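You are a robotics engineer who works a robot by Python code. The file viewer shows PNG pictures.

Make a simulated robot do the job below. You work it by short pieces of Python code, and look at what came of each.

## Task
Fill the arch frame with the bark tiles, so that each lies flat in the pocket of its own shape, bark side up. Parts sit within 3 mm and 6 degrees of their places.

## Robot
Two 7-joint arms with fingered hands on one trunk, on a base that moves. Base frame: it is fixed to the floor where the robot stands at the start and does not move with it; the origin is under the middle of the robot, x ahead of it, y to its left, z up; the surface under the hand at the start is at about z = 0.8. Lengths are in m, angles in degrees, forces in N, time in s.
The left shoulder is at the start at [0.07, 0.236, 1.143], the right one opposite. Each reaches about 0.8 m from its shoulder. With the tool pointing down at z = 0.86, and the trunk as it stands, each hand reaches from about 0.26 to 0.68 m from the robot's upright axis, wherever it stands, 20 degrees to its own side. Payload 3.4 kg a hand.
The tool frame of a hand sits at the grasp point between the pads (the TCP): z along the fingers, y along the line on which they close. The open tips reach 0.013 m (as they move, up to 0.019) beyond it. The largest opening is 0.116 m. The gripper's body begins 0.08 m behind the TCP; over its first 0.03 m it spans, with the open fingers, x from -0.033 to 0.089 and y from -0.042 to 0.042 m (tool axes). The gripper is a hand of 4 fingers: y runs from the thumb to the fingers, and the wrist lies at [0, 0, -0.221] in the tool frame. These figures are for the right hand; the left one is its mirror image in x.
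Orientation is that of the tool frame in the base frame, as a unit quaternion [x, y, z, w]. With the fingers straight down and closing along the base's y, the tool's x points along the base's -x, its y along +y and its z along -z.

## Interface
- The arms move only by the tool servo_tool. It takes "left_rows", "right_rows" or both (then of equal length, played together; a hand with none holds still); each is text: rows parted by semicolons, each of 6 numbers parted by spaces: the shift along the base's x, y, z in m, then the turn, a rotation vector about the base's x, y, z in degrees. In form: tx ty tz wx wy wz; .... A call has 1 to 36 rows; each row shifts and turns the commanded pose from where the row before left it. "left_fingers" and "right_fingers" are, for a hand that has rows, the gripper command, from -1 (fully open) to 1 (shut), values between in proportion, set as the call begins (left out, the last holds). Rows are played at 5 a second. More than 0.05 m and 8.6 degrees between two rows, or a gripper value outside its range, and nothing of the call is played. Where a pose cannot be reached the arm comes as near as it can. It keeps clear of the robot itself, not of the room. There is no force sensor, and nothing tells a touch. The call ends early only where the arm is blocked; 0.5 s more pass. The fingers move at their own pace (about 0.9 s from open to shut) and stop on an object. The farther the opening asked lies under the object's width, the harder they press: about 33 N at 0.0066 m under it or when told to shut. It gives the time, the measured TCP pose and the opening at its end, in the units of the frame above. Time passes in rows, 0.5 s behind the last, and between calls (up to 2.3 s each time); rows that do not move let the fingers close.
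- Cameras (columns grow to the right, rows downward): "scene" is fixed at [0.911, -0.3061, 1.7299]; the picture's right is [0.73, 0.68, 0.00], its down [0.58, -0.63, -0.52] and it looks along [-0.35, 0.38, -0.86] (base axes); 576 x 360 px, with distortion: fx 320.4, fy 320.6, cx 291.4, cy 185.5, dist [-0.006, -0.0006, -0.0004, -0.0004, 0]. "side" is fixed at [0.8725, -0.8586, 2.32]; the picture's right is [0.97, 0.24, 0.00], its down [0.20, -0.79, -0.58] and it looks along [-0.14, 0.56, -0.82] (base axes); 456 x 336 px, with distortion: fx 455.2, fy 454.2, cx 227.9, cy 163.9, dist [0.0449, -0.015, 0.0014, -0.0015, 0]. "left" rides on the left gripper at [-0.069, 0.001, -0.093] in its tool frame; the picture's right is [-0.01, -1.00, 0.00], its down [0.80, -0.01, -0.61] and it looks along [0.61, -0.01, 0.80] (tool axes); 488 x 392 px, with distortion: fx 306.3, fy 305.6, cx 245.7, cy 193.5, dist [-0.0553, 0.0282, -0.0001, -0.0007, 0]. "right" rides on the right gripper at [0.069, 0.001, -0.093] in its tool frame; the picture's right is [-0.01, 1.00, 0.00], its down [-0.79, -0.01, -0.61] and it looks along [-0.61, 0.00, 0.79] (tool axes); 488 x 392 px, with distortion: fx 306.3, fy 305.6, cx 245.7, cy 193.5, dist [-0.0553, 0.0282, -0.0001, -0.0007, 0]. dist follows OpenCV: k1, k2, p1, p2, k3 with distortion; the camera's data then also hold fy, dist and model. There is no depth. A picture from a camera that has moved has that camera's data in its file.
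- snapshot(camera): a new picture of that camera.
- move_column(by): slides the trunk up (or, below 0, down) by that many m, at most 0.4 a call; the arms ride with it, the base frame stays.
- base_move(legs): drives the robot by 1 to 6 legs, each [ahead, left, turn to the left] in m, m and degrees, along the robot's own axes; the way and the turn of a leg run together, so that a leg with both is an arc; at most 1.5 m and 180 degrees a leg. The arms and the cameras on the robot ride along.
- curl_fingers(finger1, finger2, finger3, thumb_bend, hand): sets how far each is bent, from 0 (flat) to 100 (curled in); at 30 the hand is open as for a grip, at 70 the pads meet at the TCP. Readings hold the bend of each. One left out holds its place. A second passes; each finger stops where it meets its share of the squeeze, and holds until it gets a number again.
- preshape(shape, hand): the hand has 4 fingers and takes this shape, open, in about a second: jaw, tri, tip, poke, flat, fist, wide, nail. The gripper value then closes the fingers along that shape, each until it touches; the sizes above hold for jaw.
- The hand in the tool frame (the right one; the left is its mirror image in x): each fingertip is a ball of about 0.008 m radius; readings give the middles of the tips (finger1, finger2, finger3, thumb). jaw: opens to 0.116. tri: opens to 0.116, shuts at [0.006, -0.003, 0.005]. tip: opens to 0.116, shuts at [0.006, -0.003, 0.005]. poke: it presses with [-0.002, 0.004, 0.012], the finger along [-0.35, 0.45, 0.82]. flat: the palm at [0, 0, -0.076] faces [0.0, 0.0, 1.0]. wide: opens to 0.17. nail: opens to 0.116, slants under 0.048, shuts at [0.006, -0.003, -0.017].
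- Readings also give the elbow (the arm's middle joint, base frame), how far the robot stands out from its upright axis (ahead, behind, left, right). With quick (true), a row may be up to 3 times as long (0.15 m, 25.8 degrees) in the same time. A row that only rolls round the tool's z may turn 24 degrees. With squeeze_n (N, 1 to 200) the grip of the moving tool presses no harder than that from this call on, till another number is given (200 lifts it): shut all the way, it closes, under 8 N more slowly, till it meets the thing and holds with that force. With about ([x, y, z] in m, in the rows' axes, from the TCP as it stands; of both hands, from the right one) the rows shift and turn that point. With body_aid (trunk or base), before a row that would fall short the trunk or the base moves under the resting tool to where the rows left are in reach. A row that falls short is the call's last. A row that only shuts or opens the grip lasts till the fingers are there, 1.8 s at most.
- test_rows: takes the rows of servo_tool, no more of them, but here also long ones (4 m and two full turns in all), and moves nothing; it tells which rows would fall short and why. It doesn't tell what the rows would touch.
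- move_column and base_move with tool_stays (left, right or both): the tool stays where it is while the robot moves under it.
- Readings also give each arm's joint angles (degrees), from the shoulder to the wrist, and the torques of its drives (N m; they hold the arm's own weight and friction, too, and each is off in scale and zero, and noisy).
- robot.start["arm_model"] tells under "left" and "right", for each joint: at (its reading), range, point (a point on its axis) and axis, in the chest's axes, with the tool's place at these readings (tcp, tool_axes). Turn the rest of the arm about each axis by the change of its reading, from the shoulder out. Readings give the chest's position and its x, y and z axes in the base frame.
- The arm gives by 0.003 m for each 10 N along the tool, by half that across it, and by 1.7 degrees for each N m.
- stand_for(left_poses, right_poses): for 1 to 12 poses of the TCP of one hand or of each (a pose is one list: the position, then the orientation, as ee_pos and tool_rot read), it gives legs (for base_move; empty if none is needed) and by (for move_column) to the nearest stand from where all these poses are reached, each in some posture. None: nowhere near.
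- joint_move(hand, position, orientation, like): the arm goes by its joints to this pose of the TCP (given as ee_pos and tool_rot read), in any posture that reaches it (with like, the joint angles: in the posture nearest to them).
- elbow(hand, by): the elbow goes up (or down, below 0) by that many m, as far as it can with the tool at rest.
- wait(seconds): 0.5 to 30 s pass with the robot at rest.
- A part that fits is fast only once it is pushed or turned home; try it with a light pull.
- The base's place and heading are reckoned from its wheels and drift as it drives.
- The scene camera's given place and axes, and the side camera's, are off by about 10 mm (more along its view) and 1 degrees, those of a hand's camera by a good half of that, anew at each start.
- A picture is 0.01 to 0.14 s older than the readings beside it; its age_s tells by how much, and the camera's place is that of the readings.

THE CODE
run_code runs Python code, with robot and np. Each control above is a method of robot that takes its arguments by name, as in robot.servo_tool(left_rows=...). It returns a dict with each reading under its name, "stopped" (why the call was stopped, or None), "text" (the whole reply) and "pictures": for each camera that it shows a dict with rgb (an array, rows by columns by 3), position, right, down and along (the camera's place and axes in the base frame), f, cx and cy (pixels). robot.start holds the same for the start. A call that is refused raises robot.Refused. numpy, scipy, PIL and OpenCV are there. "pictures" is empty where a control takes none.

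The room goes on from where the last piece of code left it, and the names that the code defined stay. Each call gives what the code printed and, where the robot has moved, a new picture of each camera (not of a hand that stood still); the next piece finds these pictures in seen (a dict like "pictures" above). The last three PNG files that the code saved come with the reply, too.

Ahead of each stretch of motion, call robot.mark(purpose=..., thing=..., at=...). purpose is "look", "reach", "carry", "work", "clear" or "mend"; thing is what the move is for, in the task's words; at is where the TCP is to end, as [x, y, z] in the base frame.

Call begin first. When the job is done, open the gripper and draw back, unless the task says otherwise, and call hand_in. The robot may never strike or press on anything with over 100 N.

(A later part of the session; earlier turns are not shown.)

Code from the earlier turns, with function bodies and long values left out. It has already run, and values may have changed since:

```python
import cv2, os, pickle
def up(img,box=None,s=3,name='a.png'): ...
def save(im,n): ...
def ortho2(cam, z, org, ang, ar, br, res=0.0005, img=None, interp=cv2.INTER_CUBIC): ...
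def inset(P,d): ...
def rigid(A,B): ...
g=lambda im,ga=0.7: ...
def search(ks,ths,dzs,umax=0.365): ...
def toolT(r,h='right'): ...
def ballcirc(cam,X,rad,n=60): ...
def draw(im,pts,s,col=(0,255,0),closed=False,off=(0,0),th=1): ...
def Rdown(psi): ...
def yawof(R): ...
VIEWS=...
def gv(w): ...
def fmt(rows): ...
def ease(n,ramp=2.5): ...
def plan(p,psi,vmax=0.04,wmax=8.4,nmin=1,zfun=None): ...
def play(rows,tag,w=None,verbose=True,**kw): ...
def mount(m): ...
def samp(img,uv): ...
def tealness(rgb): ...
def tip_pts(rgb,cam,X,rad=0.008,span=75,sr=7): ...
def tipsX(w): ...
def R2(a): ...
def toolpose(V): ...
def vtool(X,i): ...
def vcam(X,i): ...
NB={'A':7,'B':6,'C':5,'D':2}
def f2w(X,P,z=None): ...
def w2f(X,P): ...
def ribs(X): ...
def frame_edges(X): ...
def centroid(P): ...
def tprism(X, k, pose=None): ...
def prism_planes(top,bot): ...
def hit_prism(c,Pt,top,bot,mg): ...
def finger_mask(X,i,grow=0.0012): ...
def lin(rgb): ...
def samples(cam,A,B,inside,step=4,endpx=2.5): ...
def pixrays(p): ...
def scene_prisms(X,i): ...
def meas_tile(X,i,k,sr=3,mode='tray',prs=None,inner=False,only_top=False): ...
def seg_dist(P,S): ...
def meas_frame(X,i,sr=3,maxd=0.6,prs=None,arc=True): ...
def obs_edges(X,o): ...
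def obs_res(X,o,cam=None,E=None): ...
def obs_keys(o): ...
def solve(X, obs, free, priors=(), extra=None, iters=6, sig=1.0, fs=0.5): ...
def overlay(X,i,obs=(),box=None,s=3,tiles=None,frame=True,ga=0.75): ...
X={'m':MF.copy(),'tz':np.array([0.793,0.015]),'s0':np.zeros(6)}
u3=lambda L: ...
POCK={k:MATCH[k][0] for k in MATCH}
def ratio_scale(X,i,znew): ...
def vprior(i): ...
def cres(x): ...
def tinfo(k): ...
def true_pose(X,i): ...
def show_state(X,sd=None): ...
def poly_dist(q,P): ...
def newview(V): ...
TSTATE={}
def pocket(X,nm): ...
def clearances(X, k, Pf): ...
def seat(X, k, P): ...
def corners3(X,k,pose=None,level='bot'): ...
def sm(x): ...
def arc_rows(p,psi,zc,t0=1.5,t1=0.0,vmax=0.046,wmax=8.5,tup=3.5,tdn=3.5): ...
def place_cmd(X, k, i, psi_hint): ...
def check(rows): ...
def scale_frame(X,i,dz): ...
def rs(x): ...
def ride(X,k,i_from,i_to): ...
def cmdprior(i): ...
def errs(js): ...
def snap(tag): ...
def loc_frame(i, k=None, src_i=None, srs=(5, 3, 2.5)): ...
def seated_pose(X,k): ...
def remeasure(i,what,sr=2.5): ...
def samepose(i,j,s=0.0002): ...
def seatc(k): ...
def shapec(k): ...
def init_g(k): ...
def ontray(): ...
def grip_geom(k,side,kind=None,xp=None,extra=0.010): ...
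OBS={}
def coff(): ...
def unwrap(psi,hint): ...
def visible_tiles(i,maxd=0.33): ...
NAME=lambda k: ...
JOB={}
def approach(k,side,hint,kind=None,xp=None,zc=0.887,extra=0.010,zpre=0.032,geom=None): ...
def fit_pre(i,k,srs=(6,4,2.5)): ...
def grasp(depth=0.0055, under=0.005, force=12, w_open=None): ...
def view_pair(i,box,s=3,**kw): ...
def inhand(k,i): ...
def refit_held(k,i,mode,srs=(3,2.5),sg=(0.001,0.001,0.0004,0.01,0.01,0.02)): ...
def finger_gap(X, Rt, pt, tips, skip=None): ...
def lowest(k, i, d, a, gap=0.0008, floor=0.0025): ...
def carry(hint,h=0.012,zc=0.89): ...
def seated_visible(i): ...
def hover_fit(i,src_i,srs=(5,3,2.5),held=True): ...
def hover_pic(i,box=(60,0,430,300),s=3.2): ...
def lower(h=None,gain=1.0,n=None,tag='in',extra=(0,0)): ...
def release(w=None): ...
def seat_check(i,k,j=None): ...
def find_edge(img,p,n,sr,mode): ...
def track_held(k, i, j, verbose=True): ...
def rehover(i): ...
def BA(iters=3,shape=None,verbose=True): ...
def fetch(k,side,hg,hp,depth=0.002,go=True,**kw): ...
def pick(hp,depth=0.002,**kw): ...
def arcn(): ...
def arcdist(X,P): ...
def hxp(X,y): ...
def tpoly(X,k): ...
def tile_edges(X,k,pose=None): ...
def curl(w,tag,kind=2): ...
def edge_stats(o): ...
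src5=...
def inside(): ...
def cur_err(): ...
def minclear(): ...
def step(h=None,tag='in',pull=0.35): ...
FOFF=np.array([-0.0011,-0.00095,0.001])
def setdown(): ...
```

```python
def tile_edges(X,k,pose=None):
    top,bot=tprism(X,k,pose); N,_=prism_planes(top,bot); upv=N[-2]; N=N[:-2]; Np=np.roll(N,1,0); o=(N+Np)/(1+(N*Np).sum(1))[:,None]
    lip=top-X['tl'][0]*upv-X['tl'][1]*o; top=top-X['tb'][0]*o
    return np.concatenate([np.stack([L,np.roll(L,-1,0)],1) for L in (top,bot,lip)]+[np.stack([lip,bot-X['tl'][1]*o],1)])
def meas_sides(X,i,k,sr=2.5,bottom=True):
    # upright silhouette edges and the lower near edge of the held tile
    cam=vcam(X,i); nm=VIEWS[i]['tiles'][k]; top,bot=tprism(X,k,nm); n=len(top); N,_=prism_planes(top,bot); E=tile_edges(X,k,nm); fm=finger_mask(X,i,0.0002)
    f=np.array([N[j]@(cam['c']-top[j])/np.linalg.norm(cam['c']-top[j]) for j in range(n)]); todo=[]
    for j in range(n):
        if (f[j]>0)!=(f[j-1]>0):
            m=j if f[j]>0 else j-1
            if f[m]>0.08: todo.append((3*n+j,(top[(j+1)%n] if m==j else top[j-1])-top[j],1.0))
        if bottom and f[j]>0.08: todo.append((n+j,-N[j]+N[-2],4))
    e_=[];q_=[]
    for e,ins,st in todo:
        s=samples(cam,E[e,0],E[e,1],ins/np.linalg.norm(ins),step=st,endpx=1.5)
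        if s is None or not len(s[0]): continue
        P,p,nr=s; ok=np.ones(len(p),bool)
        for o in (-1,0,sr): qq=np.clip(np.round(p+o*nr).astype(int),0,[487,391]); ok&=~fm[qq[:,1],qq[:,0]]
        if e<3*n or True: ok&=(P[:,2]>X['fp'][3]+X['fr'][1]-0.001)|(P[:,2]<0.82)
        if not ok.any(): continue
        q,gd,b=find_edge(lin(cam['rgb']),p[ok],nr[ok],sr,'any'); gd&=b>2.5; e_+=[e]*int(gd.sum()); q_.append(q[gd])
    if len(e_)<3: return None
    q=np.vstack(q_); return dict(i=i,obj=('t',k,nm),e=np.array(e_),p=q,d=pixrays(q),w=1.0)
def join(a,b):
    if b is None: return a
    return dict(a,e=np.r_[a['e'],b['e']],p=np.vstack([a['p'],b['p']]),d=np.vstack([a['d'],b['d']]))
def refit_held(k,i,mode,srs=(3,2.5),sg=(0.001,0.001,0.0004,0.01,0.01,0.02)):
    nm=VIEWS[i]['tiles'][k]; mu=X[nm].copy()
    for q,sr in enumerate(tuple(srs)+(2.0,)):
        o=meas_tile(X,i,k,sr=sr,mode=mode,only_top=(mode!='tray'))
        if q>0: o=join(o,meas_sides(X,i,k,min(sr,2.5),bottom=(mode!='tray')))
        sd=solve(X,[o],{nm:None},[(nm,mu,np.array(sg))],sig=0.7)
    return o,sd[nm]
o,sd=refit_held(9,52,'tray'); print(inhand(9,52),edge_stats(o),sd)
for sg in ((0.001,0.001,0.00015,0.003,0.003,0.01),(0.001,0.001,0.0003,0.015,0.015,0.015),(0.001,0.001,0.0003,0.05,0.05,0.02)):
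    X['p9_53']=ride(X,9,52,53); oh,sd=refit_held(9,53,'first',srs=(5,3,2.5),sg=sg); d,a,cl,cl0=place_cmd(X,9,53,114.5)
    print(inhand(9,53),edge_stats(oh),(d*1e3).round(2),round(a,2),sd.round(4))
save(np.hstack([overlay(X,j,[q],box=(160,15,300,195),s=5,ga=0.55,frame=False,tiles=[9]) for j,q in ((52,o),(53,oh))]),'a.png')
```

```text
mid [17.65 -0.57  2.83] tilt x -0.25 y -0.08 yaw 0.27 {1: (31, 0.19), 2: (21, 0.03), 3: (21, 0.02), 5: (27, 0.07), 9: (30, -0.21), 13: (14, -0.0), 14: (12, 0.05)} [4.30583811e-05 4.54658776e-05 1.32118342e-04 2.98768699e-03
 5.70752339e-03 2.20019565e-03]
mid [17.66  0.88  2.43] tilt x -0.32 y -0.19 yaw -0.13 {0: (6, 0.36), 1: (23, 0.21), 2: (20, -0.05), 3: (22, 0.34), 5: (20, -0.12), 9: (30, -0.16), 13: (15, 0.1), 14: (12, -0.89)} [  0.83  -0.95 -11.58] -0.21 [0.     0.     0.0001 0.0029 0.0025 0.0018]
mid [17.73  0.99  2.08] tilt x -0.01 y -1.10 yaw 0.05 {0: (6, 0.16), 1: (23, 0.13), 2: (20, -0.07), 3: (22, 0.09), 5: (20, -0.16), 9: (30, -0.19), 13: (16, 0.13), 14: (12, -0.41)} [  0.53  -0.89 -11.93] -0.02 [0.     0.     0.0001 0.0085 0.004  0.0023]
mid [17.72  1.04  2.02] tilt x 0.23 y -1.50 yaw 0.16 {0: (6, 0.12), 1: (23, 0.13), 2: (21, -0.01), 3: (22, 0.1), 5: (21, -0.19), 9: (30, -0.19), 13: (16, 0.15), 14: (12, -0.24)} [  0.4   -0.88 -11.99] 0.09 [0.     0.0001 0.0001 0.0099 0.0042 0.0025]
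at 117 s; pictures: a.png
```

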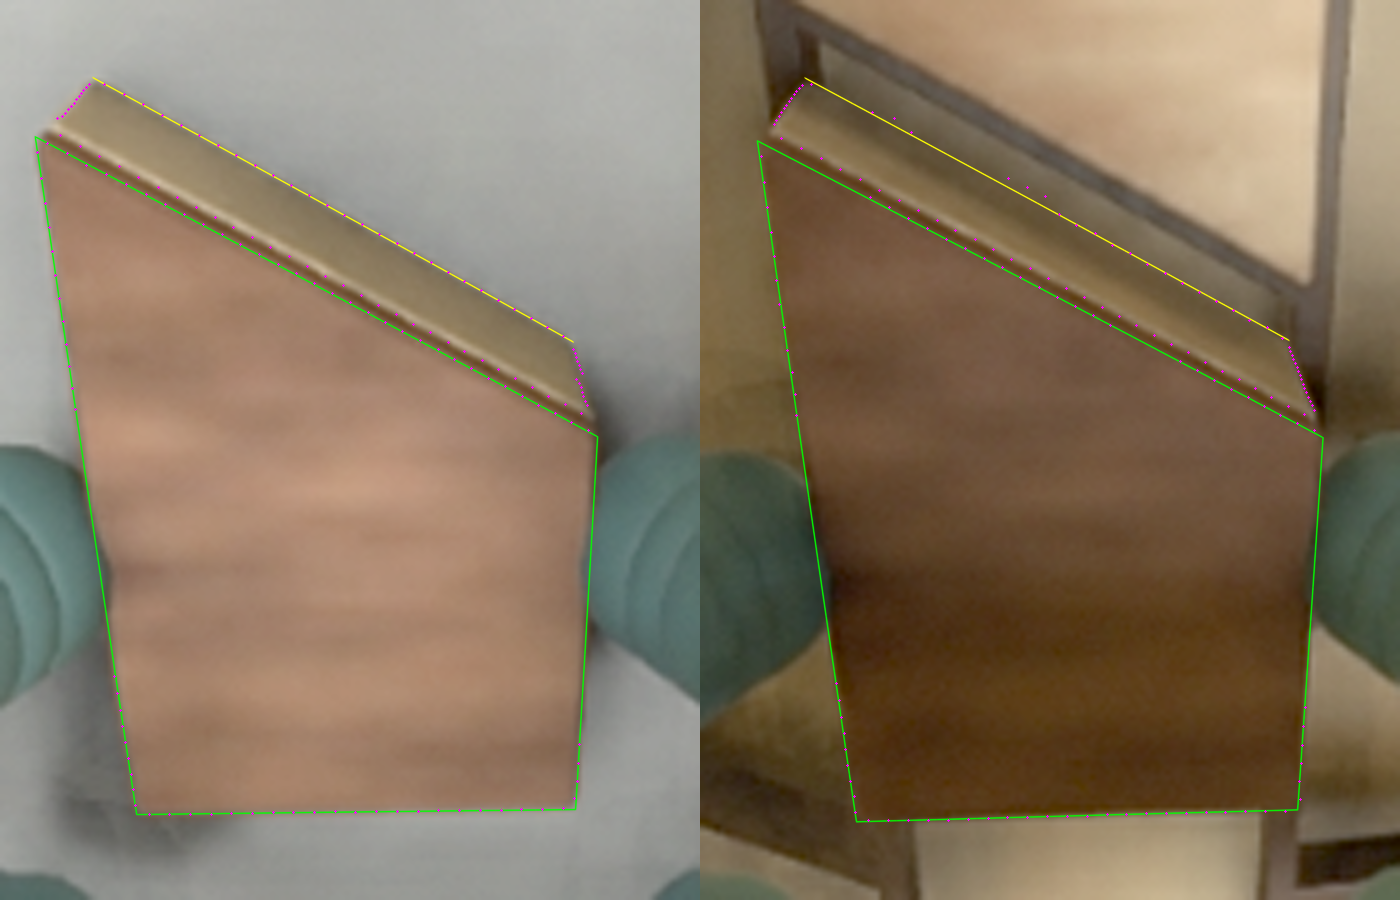

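```python
_keep=refit_held
src5=src5.replace("oh,sh=refit_held(k,i,'first',srs=(3,2.5),sg=(0.0005,0.0005,0.00015,0.003,0.003,0.01))","oh,sh=refit_held(k,i,'first',srs=(5,3,2.5),sg=(0.001,0.001,0.0002,0.014,0.014,0.015))")
src5=src5.replace("    tgt=pt+d+[0,0,h]-FOFF;","    tgt=pt+d+[0,0,h]-FOFF-(R2(np.radians(a))@Rt[:2,1]*0.0007*(JOB['kind']==2)).tolist().__add__([0]);")
src5=src5.replace("-(R2(np.radians(a))@Rt[:2,1]*0.0007*(JOB['kind']==2)).tolist().__add__([0])","-np.r_[R2(np.radians(a))@Rt[:2,1]*0.0007*(JOB['kind']==2),0]")
exec(src5); refit_held=_keep
hover_fit(53,52,srs=(2.5,))
setdown()
```

```text
free tilt 1.0 deg, score 109 against 100
  frame n 491 med 0.17 sd [0.04 0.04 0.05] | held was mid [17.65 -0.57  2.83] tilt x -0.25 y -0.08 yaw 0.27 now mid [17.7   0.96  2.25] tilt x -0.15 y -0.90 yaw -0.02 med 0.19
  to go [  0.62  -0.95 -11.76] deg -0.09 lowest 2.0 clear now [[0.6, 0.6], [1.7, 1.8], [0.9, 1.0], [-0.3, -0.3]] min -0.29
53 T9 hover fit [-0.41  0.61  0.22] [ 0.05  0.21 -0.17] cam [ 0.35  0.61 -1.05] [ 0.08  0.26 -0.23] ee [ 0.5 -0.   1.6] [-0.0292, 0.0023, 1.1446]
54 T9 hover2 t 118.0 stopped None cmd [0.4237 0.3076 0.8541] 114.67 | ee-cmd mm [ 0.5 -1.2  1.4] rot [ 0.03  0.25 -0.17] w 0.0319 q [81.0, 41.8, -89.2, 90.0, 83.3, -84.5, -101.9]
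  free tilt 1.0 deg, score 96 against 88
  frame n 487 med 0.18 sd [0.04 0.04 0.05] | held was mid [17.65 -0.57  2.83] tilt x -0.25 y -0.08 yaw 0.27 now mid [17.69  0.97  2.25] tilt x -0.22 y -0.88 yaw -0.11 med 0.20
  to go [-1.000e-02  2.100e-01 -1.002e+01] deg -0.19 lowest 2.0 clear now [[0.7, 0.8], [0.6, 0.7], [0.7, 0.9], [1.0, 1.0]] min 0.62
54 T9 hover2 fit [-0.58 -0.15  1.44] [ 0.05  0.22 -0.08] cam [-1.39  0.09  2.16] [ 0.02  0.29 -0.11] ee [ 0.5 -1.2  1.4] [-0.0292, 0.0023, 1.1446]
55 T9 in t 118.9 stopped None cmd [0.4238 0.3081 0.8461] 114.48 | ee-cmd mm [-0.6 -1.2  1.2] rot [-0.41 -0.01 -0.49] w 0.0319 q [80.2, 41.1, -89.7, 89.1, 82.6, -84.0, -101.4]
  free tilt 1.2 deg, score 91 against 83
  frame n 496 med 0.18 sd [0.03 0.03 0.04] | held was mid [17.65 -0.57  2.83] tilt x -0.25 y -0.08 yaw 0.27 now mid [17.73  1.01  2.17] tilt x -1.20 y -0.91 yaw -0.01 med 0.18
  to go [-0.25 -0.58 -1.69] deg 0.41 lowest 2.0 clear now [[1.3, 1.0], [1.4, 1.2], [0.6, 0.4], [0.6, 0.2]] min 0.25
55 T9 in fit [-0.5   0.05  0.89] [-0.39 -0.03 -0.38] cam [-0.04 -0.11  1.2 ] [-0.38  0.02 -0.45] ee [-0.6 -1.2  1.2] [-0.0293, 0.0024, 1.1446]
  underside over floor [1.7 1.3 1.5 2.2]
56 T9 open t 119.7 stopped None w 0.0456 bend [54.0, 55.0, 55.0, 55.0]
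  seated? corner heights [ 0.1 -0.  -0.3 -0.1] sd z 0.21 shift [ 0.2 -0.2] med 0.09 n [18 31 34 21  0  0  0  0  0 30] clear [[1.1, 0.7], [0.8, 0.4], [1.0, 0.6], [1.2, 0.8]]
  moved on release [ 0.02 -0.69 -1.76]
  as flat: med 0.10 clear [[1.2, 0.8], [0.8, 0.3], [0.9, 0.4], [1.3, 0.9]]
at 120 s; pictures: scene, right, side, a.png
```

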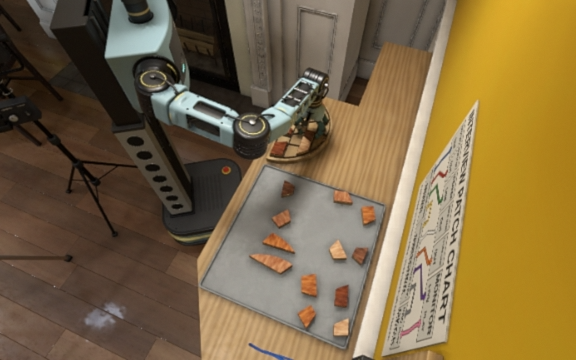

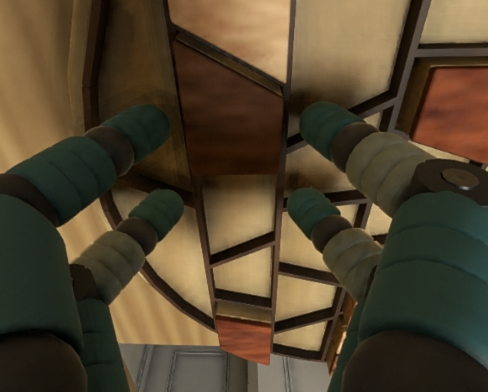

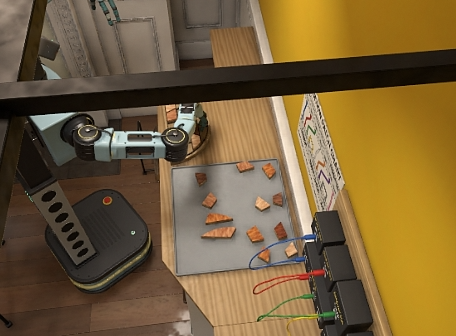

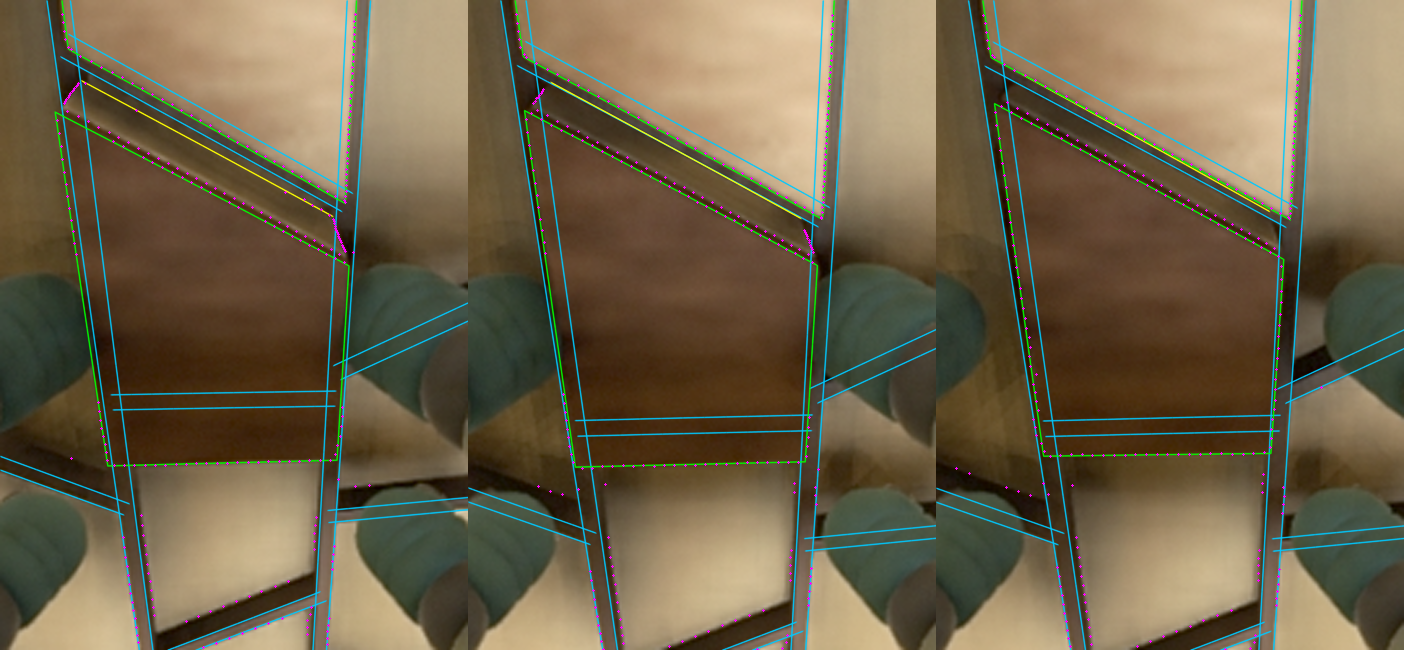

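```python
FOFF=np.array([-0.001,-0.0007,0.001]); fetch(2,1,123,114.5,depth=0.0003)
```

```text
57 T2 pre t 122.5 stopped None cmd [0.5114 0.0984 0.8563] 122.81 | ee-cmd mm [ 0.7 -1.   0.8] rot [-0.01 -0.26 -0.3 ] w 0.0466 q [75.3, 85.1, -86.5, 114.7, 83.8, -80.4, -128.3]
T2 B1 w 37.4 clear 0.81 sd 0.08 rms 0.30 n 138 | off [-0.4 -0.5] yaw 0.0 own [-2.5 17.   2.7 -2.5] near T7 70.1 tz [0.8058 0.0193]
58 T2 down t 123.6 stopped None cmd [0.511  0.098  0.8279] 122.83 | ee-cmd mm [ 0.3 -1.5  1.4] rot [-0.01 -0.26 -0.31] w 0.0466 q [72.3, 83.9, -88.2, 113.3, 81.5, -76.2, -128.0]
59 T2 close t 124.7 stopped None w 0.0352 bend [59.0, 54.0, 54.0, 59.0]
shift mm [0.77 0.56] deg -0.18 rms 0.24 clear 0.81 sd 0.09 mid [19.38 -0.89  4.15] tilt x -0.29 y 0.13 yaw 0.20 tips [[0.0185, 0.0234, 0.0054], [-0.0193, 0.031, 0.005], [-0.0188, -0.0312, 0.0047], [0.0188, -0.026, 0.0057]]
60 T2 hover t 128.8 stopped None cmd [0.3127 0.4532 0.8608] 114.75 | ee-cmd mm [-1.7 -0.6  0.5] rot [-0.22 -0.13 -0.25] w 0.0349 q [82.0, 2.7, -87.5, 50.9, 82.3, -86.5, -102.1]
  free tilt 0.1 deg, score 125 against 125
  frame n 241 med 0.21 sd [0.06 0.06 0.1 ] | held was mid [19.38 -0.89  4.15] tilt x -0.29 y 0.13 yaw 0.20 now mid [19.43 -0.92  4.15] tilt x -0.33 y 0.40 yaw 0.20 med 0.08
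  to go [ -0.74  -0.91 -13.8 ] deg 0.14 lowest 10.5 clear now [[1.9, 1.7], [1.0, 0.7], [-0.1, -0.2], [-0.3, 0.1]] min -0.35
60 T2 hover fit [-0.83  0.    0.29] [-0.16  0.04 -0.13] cam [-0.36 -0.28  1.15] [-0.25 -0.01 -0.11] ee [-1.7 -0.6  0.5] [-0.0302, 0.003, 1.1439]
at 129 s; pictures: scene, right, side, a.png
```

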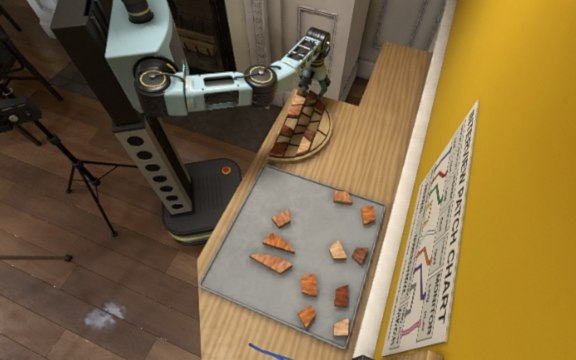

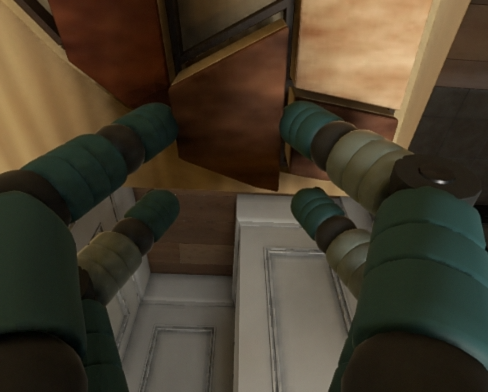

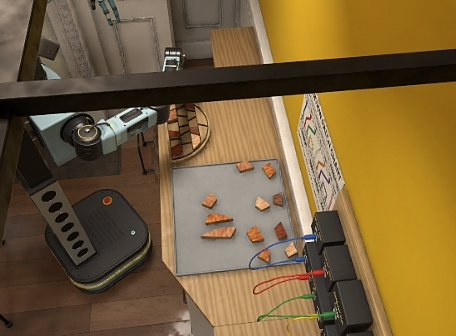

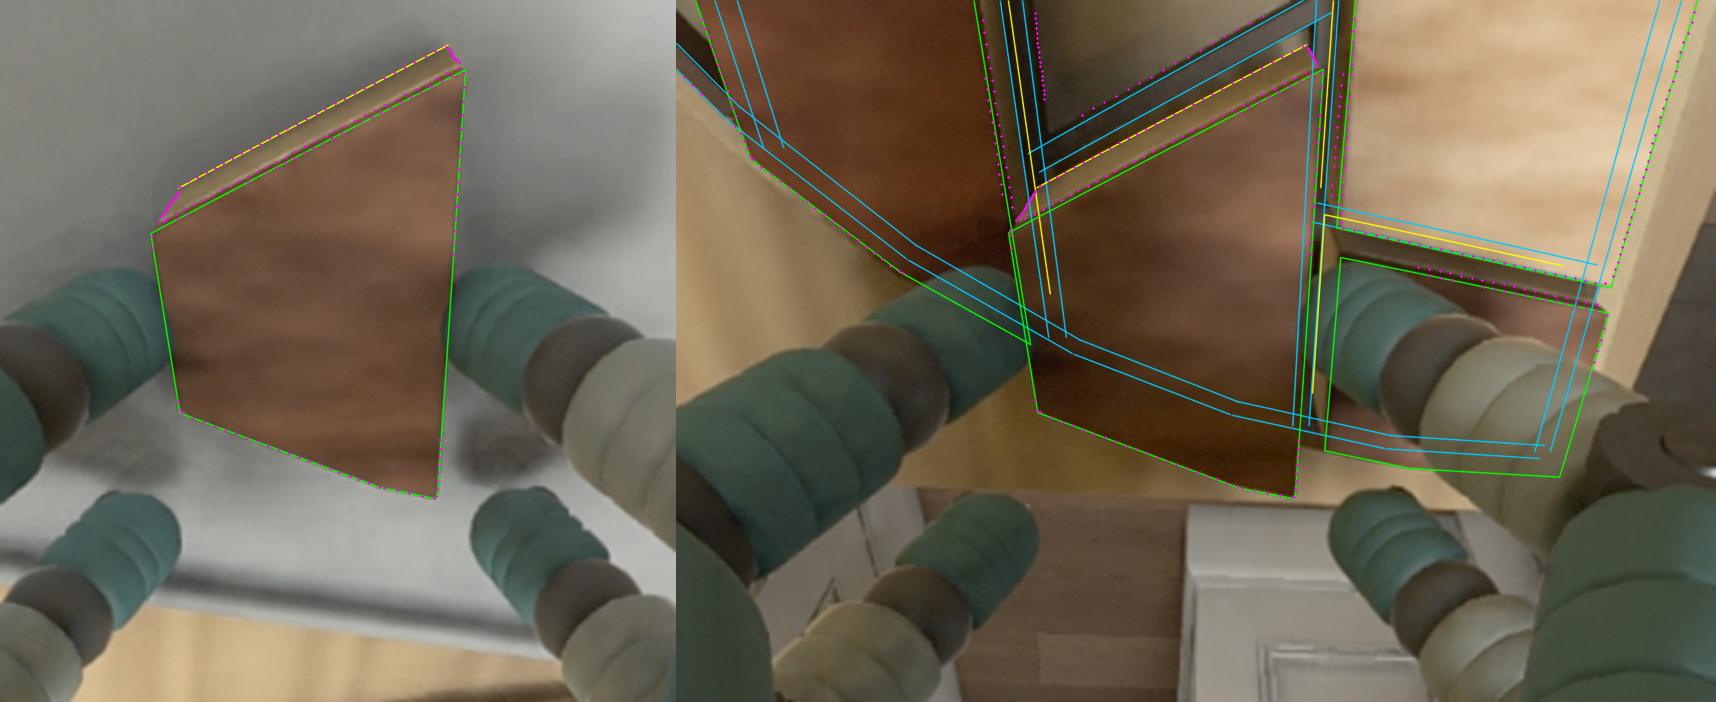

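```python
BA(2,verbose=False); hover_fit(60,59,srs=(2.5,))
i=step(tag='low')
save(overlay(X,i,[o for key,o in OBS.items() if key[0]==i]+[VIEWS[i]['held']],box=(140,0,340,130),s=6,ga=0.5),'a.png')
```

```text
free tilt 0.1 deg, score 125 against 125
  frame n 240 med 0.15 sd [0.06 0.06 0.1 ] | held was mid [19.38 -0.89  4.16] tilt x -0.29 y 0.13 yaw 0.20 now mid [19.42 -0.92  4.16] tilt x -0.33 y 0.40 yaw 0.20 med 0.08
  to go [ -0.75  -0.89 -13.84] deg 0.11 lowest 10.5 clear now [[1.9, 1.7], [0.9, 0.7], [-0.2, -0.2], [-0.3, 0.1]] min -0.33
60 T2 hover fit [-0.8  -0.04  0.34] [-0.16  0.04 -0.12] cam [-0.36 -0.28  1.15] [-0.25 -0.01 -0.11] ee [-1.7 -0.6  0.5] [-0.0302, 0.003, 1.1439]
61 T2 low t 129.6 stopped None cmd [0.312  0.4526 0.8574] 114.85 | ee-cmd mm [-0.2 -1.1  1.3] rot [-0.22 -0.13 -0.36] w 0.0349 q [81.6, 2.8, -87.6, 51.1, 82.1, -86.3, -102.0]
  free tilt 0.0 deg, score 126 against 126
  frame n 242 med 0.19 sd [0.06 0.06 0.09] | held was mid [19.38 -0.89  4.16] tilt x -0.29 y 0.13 yaw 0.20 now mid [19.43 -0.91  4.16] tilt x -0.37 y 0.32 yaw 0.19 med 0.10
  to go [ -0.66  -0.22 -10.89] deg 0.09 lowest 10.5 clear now [[1.5, 1.4], [0.6, 0.3], [0.2, 0.2], [0.3, 0.8]] min 0.17
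61 T2 low fit [-0.21 -0.07  0.73] [-0.17  0.06 -0.21] cam [-1.28 -0.26  0.03] [-0.2  -0.02 -0.2 ] ee [-0.2 -1.1  1.3] [-0.0302, 0.003, 1.1439]
at 130 s; pictures: scene, right, side, a.png
```

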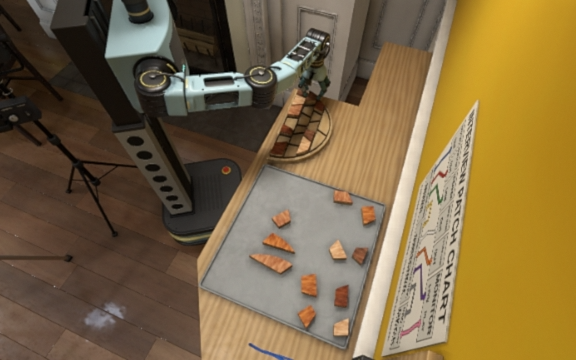

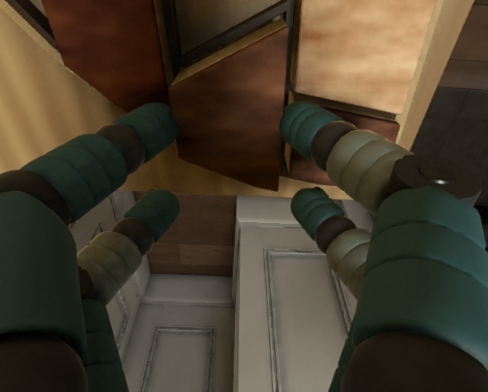

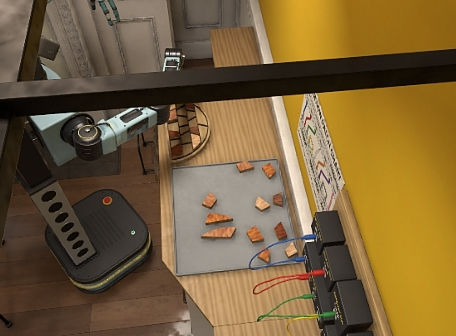

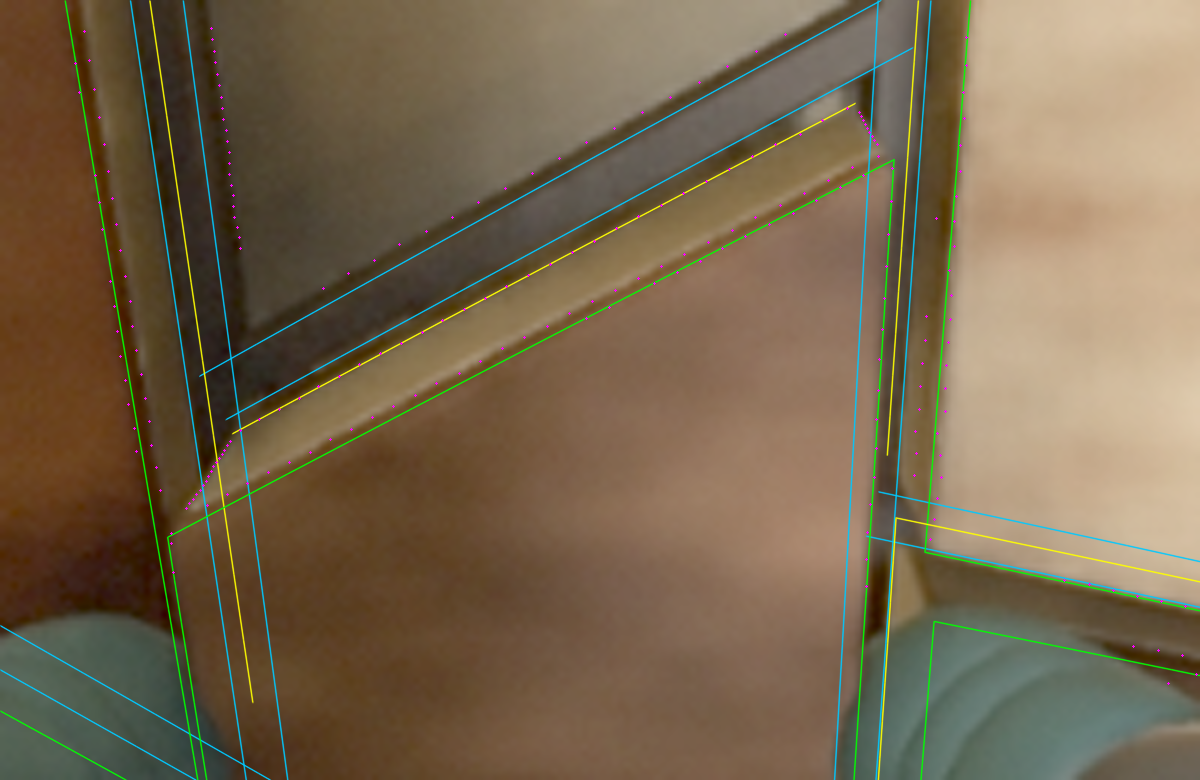

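```python
def nudge(gain=0.85):
    d=JOB['d']; dz=np.clip(d[2]+JOB['low'],-0.002,0.0003)
    rows=np.array([[d[0]*gain,d[1]*gain,dz,0,0,JOB['a']*gain if abs(JOB['a'])>0.3 else 0]])
    return hover_fit(newview(play(rows,'T%d fine'%JOB['k'])),JOB['last'],srs=(4,3,2.5))
def dropdown(maxn=2,need=0.00045,first=True):
    ims=[]
    if first: i=step(tag='low')
    for n in range(maxn):
        if minclear()>=need or JOB['tilted']: break
        i=nudge(0.85 if n==0 else 0.6)
    i=JOB['last']; ims.append(hover_pic(i,(140,0,340,250),2.8))
    if minclear()>=need and not JOB['tilted']: i=release(); ims.append(hover_pic(i,(140,0,340,250),2.8))
    save(np.hstack(ims),'a.png')
dropdown(maxn=1,first=False)
```

```text
62 T2 fine t 130.3 stopped None cmd [0.3115 0.4524 0.857 ] 114.85 | ee-cmd mm [-0.8 -2.4  0.6] rot [-0.12 -0.19 -0.36] w 0.0363 q [81.6, 2.9, -87.7, 51.3, 82.0, -86.3, -101.8]
  free tilt 0.2 deg, score 117 against 117
  frame n 231 med 0.18 sd [0.06 0.06 0.09] | held was mid [19.38 -0.89  4.16] tilt x -0.29 y 0.13 yaw 0.20 now mid [19.39 -0.63  3.87] tilt x -0.46 y 0.07 yaw 0.18 med 0.13
  to go [  0.46   0.24 -10.77] deg 0.05 lowest 10.8 clear now [[0.3, 0.2], [1.1, 0.9], [1.4, 1.4], [1.0, 1.1]] min 0.23
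62 T2 fine fit [-0.57 -0.31  0.7 ] [-0.17  0.03 -0.19] cam [-0.52 -0.5  -1.12] [-0.21 -0.1  -0.16] ee [-0.8 -2.4  0.6] [-0.0302, 0.0029, 1.1439]
at 130 s; pictures: scene, side, a.png
```

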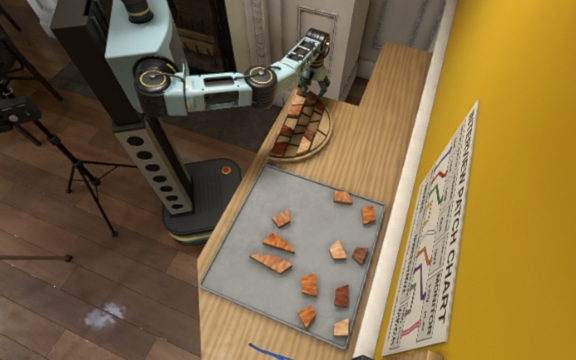

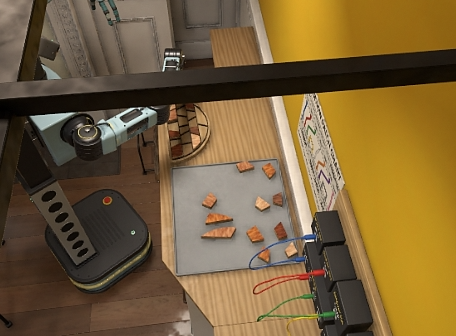

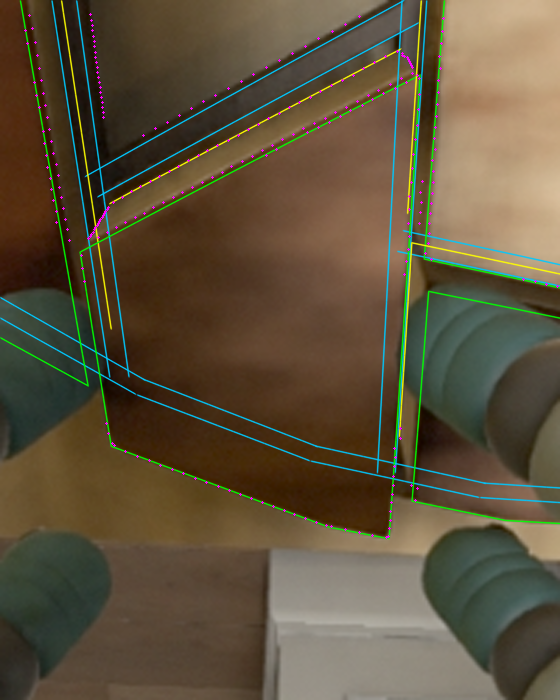

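```python
for j in (59,60,61,62): r_=VIEWS[j]['r']; print(j,r_['right_grip_width'],r_['right_fingertips'],r_['right_bend'],r_['right_joint torques'])
Rt,pt=vtool(X,62); print('gap',finger_gap(X,Rt,pt,VIEWS[62]['r']['right_fingertips'],2))
j=snap('T2 again'); VIEWS[j]['tiles']=dict(TSTATE); hover_fit(j,62,srs=(3,2.5))
save(np.hstack([up(g(VIEWS[q]['cam']['rgb'],0.5),(120,60,350,200),3,'t.png') for q in (61,j)]),'a.png'); os.remove('t.png')
```

```text
59 0.0352 [[0.0185, 0.0234, 0.0054], [-0.0193, 0.031, 0.005], [-0.0188, -0.0312, 0.0047], [0.0188, -0.026, 0.0057]] [59.0, 54.0, 54.0, 59.0] [8.74, 3.21, 8.96, -0.81, -0.2, 0.08, 0.13]
60 0.0349 [[0.0185, 0.0234, 0.0054], [-0.0193, 0.031, 0.005], [-0.0188, -0.0312, 0.0047], [0.0188, -0.026, 0.0057]] [59.0, 54.0, 54.0, 59.0] [19.41, -0.66, 7.91, -0.72, -0.15, -0.02, 0.14]
61 0.0349 [[0.0185, 0.0234, 0.0054], [-0.0193, 0.031, 0.005], [-0.0188, -0.0312, 0.0047], [0.0188, -0.026, 0.0057]] [59.0, 54.0, 54.0, 59.0] [18.13, -1.11, 7.12, -0.52, -0.07, -0.03, 0.08]
62 0.0363 [[0.0191, 0.0254, 0.0048], [-0.0193, 0.031, 0.005], [-0.0188, -0.0312, 0.0047], [0.02, -0.0261, 0.0057]] [58.0, 54.0, 54.0, 58.0] [17.91, -2.0, 7.35, -1.02, -0.03, 0.04, -0.03]
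gap 0.0006503854523766187
  free tilt 0.1 deg, score 117 against 116
  frame n 234 med 0.17 sd [0.06 0.06 0.09] | held was mid [19.38 -0.89  4.16] tilt x -0.29 y 0.13 yaw 0.20 now mid [19.38 -0.64  3.88] tilt x -0.48 y -0.01 yaw 0.17 med 0.13
  to go [  0.45   0.22 -10.78] deg 0.04 lowest 10.8 clear now [[0.3, 0.3], [1.1, 0.9], [1.4, 1.4], [1.0, 1.1]] min 0.26
63 T2 again fit [-0.58 -0.31  0.73] [-0.18  0.03 -0.19] cam [-0.52 -0.5  -1.12] [-0.21 -0.1  -0.16] ee [-0.8 -2.4  0.6] [-0.0302, 0.0029, 1.1439]
at 130 s; pictures: a.png
```

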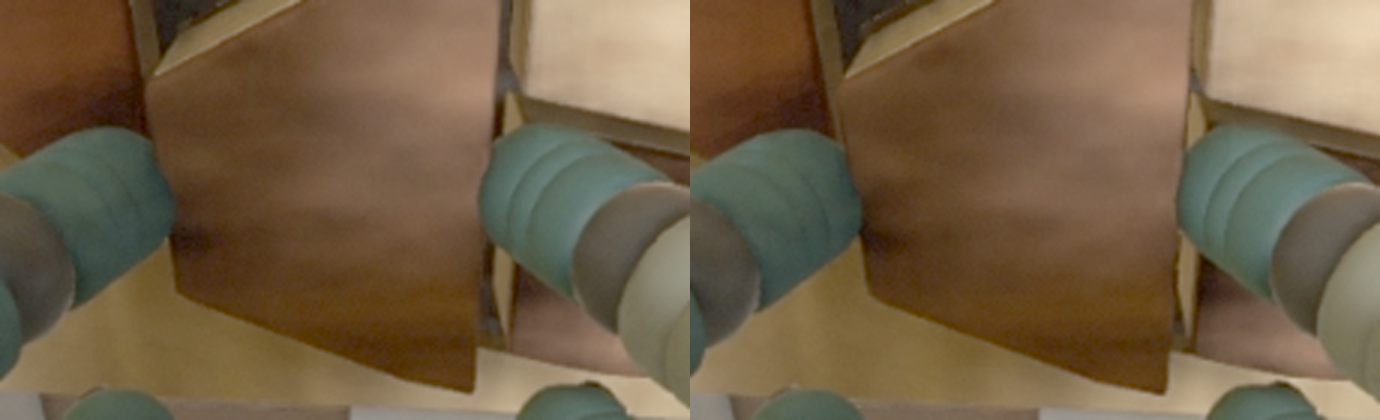

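```python
i=nudge(0.65)
ims=[hover_pic(i,(140,0,340,250),2.8)]
if minclear()>=0.00035 and not JOB['tilted']: i=release(); ims.append(hover_pic(i,(140,0,340,250),2.8))
save(np.hstack(ims),'a.png')
```

```text
64 T2 fine t 130.9 stopped None cmd [0.3118 0.4525 0.857 ] 114.85 | ee-cmd mm [-1.2 -2.4  0.4] rot [-0.22 -0.13 -0.36] w 0.0356 q [81.5, 2.9, -87.6, 51.4, 82.1, -86.2, -101.8]
  free tilt 0.2 deg, score 108 against 101
  frame n 248 med 0.19 sd [0.05 0.06 0.09] | held was mid [19.38 -0.89  4.16] tilt x -0.29 y 0.13 yaw 0.20 now mid [19.25  0.77  3.24] tilt x -0.39 y -0.65 yaw 0.11 med 0.21
  to go [  1.74   0.59 -11.12] deg -0.00 lowest 11.5 clear now [[-1.0, -1.0], [1.8, 1.7], [2.7, 2.7], [1.5, 1.2]] min -1.04
64 T2 fine fit [-1.   -0.42  0.47] [-0.17  0.07 -0.21] cam [-0.93 -0.7  -1.23] [-0.19 -0.02 -0.17] ee [-1.2 -2.4  0.4] [-0.0302, 0.003, 1.1439]
at 131 s; pictures: scene, side, a.png
```

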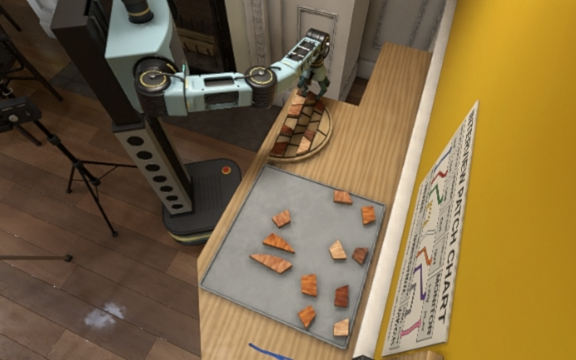

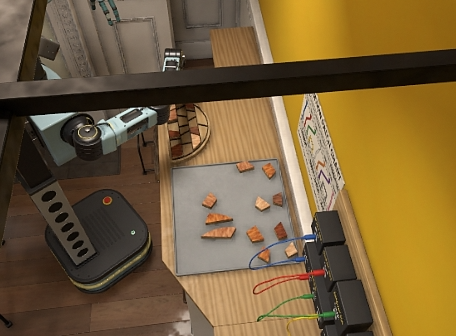

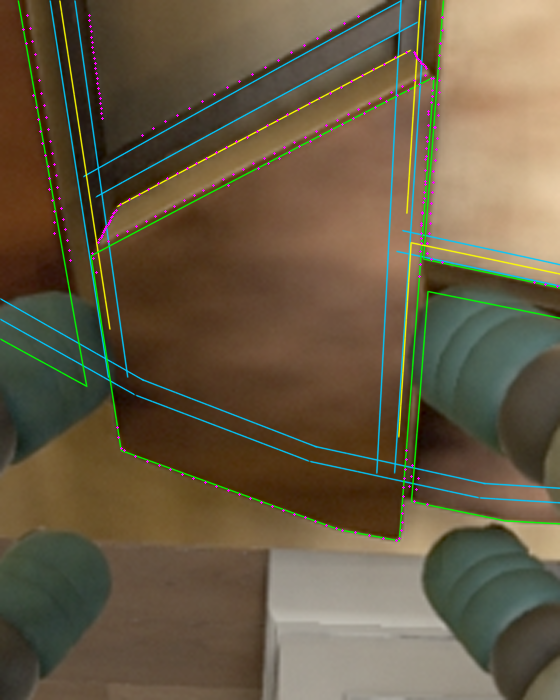

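```python
r_=VIEWS[64]['r']; print(r_['right_fingertips'],r_['right_bend'])
i=nudge(0.82); r_=VIEWS[i]['r']; print(r_['right_fingertips'],r_['right_bend'])
ims=[hover_pic(i,(140,0,340,250),2.8)]
save(np.hstack(ims),'a.png')
```

```text
[[0.0194, 0.026, 0.0042], [-0.0193, 0.031, 0.005], [-0.0188, -0.0312, 0.0047], [0.0191, -0.0245, 0.004]] [58.0, 54.0, 54.0, 58.0]
65 T2 fine t 131.4 stopped None cmd [0.3132 0.453  0.8573] 114.85 | ee-cmd mm [-0.6 -0.2  0.4] rot [-0.22 -0.13 -0.36] w 0.0356 q [81.6, 2.7, -87.6, 50.6, 82.1, -86.2, -102.3]
  free tilt 0.0 deg, score 118 against 109
  frame n 238 med 0.20 sd [0.06 0.06 0.09] | held was mid [19.38 -0.89  4.16] tilt x -0.29 y 0.13 yaw 0.20 now mid [19.32  0.88  3.22] tilt x -0.53 y -0.98 yaw 0.21 med 0.17
  to go [ -0.32  -0.18 -11.25] deg 0.16 lowest 11.5 clear now [[1.2, 1.0], [0.9, 0.6], [0.6, 0.5], [0.5, 0.7]] min 0.46
65 T2 fine fit [-0.41 -0.11  0.26] [-0.21  0.06 -0.27] cam [ 0.78 -1.33  0.91] [-0.32 -0.07 -0.33] ee [-0.6 -0.2  0.4] [-0.0301, 0.003, 1.1439]
[[0.0194, 0.026, 0.0042], [-0.0193, 0.031, 0.005], [-0.0188, -0.0312, 0.0047], [0.0191, -0.0245, 0.004]] [58.0, 54.0, 54.0, 58.0]
at 131 s; pictures: scene, side, a.png
```

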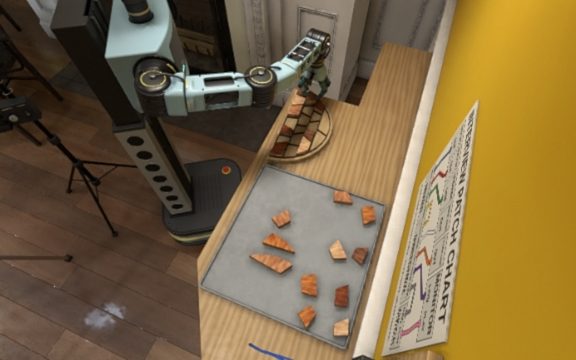

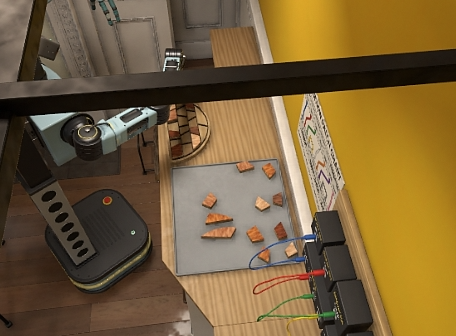

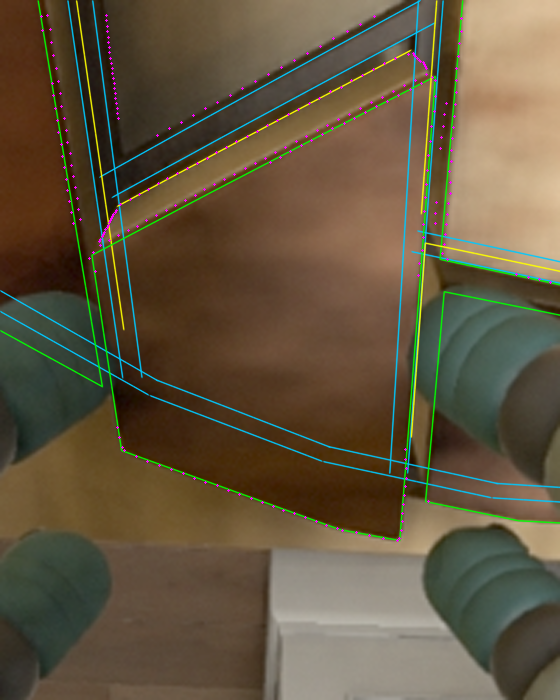

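```python
i=release()
save(overlay(X,i,[o for key,o in OBS.items() if key[0]==i],box=(120,0,350,220),s=3.5,ga=0.55),'a.png')
```

```text
66 T2 open t 132.2 stopped None w 0.0495 bend [53.0, 54.0, 54.0, 53.0]
  seated? corner heights [-0.1 -0.9  0.4  0.7] sd z 0.23 shift [0.1 0. ] med 0.15 n [39 25 16 19  5  0  0  0  0  0  0 29] clear [[0.8, 1.5], [0.5, 0.8], [0.3, 0.7], [0.2, 1.0]]
  moved on release [ -0.     0.13 -11.23]
  as flat: med 0.20 clear [[0.3, 1.2], [0.4, 0.9], [0.7, 1.1], [0.6, 1.4]]
at 132 s; pictures: scene, right, side, a.png
```

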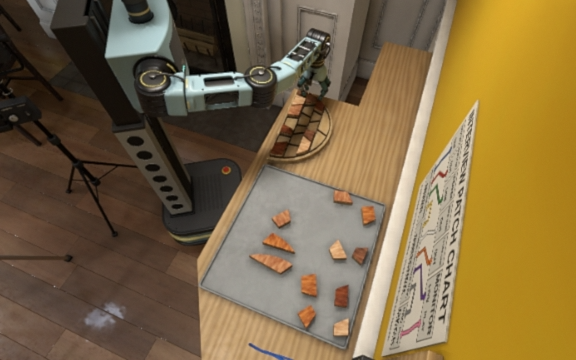

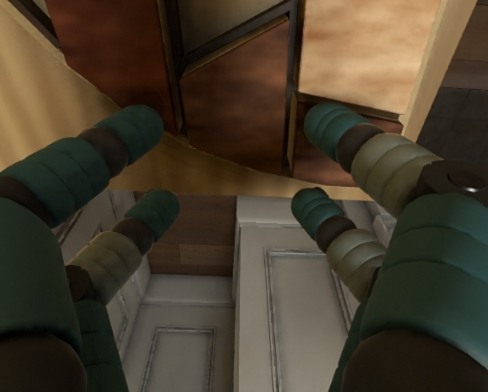

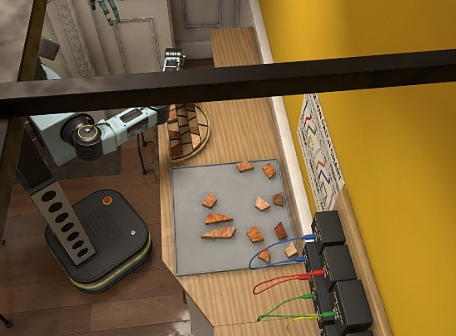

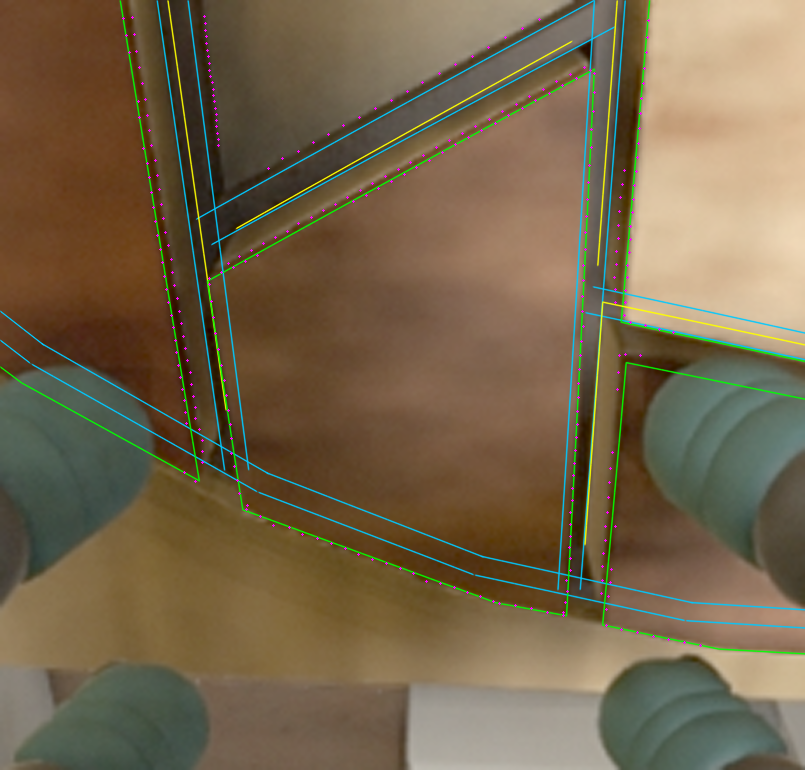

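```python
def alt_match(k):
    P=X['t%d'%k].reshape(-1,2); out=[]
    for nm in [r+str(q+1) for r in 'ABC' for q in range(NB[r])]:
        if len(P)!=4: break
        Q=inset(pocket(X,nm),0.0024); out.append((round(1e3*min(rigid(np.roll(P,s,0),Q)[1] for s in range(4)),2),nm))
    return sorted(out)[:3]
for k in ontray(): print(k,POCK[k],alt_match(k))
assert alt_match(4)[0][1]=='B6'
fetch(4,-1,34,-65.5,depth=0.0003)
```

```text
4 B6 [(np.float64(0.32), 'B5'), (np.float64(1.0), 'B6'), (np.float64(2.24), 'C3')]
5 B5 [(np.float64(0.85), 'B5'), (np.float64(1.03), 'B6'), (np.float64(2.26), 'A7')]
7 B3 [(np.float64(0.62), 'B3'), (np.float64(2.1), 'A4'), (np.float64(4.98), 'B2')]
11 D2 []
12 D1 []
13 B2 [(np.float64(0.36), 'B2'), (np.float64(2.53), 'B1'), (np.float64(2.98), 'A2')]
14 C2 [(np.float64(0.34), 'C2'), (np.float64(2.29), 'B1'), (np.float64(3.04), 'B2')]
17 A4 [(np.float64(0.5), 'A4'), (np.float64(2.45), 'B3'), (np.float64(5.19), 'B2')]
18 C3 [(np.float64(0.37), 'C3'), (np.float64(2.25), 'B6'), (np.float64(2.3), 'B5')]
19 A6 [(np.float64(0.51), 'A6'), (np.float64(1.97), 'B4'), (np.float64(4.82), 'A5')]
20 B4 [(np.float64(1.48), 'B4'), (np.float64(2.54), 'A6'), (np.float64(5.3), 'C1')]
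Traceback (most recent call last):
  File "code73", line 9, in <module>
    assert alt_match(4)[0][1]=='B6'
           ^^^^^^^^^^^^^^^^^^^^^^^^
AssertionError
at 132 s; pictures: none, as the robot has not moved
```

```python
ims=[]
for k in (4,5):
    c,a,L=tinfo(k); row=[]
    for i in (2,3,12,13):
        im=ortho2(vcam(X,i),X['tz'].sum(),c,a+90,(-0.045,0.045),(-0.03,0.03),0.0002); row.append(g(im))
    ims.append(np.hstack(row)); print(k,(L*1e3).round(1).tolist())
save(np.vstack(ims),'a.png')
for nm in ('B5','B6'):
    Q=pocket(X,nm); Q=inset(Q,0.0024); print(nm,((Q-centroid(Q))*1e3).round(1).tolist())
print([key for key,o in OBS.items() if key[1] in(4,5) and o is not None])
```

```text
4 [[-25.3, -17.8], [34.8, -17.4], [16.2, 19.4], [-28.0, 19.8]]
5 [[-17.7, -19.5], [28.1, -20.0], [25.1, 18.3], [-35.0, 17.8]]
B5 [[-16.2, -19.6], [27.8, -19.6], [25.1, 17.6], [-35.5, 17.6]]
B6 [[-24.5, -17.8], [33.4, -17.8], [17.6, 19.4], [-27.2, 19.4]]
[(2, 4), (2, 5), (3, 4), (3, 5), (4, 4), (4, 5), (5, 4), (5, 5), (12, 4), (12, 5), (13, 4), (13, 5), (14, 4), (14, 5), (50, 5), (51, 5), (52, 5)]
at 132 s; pictures: a.png
```

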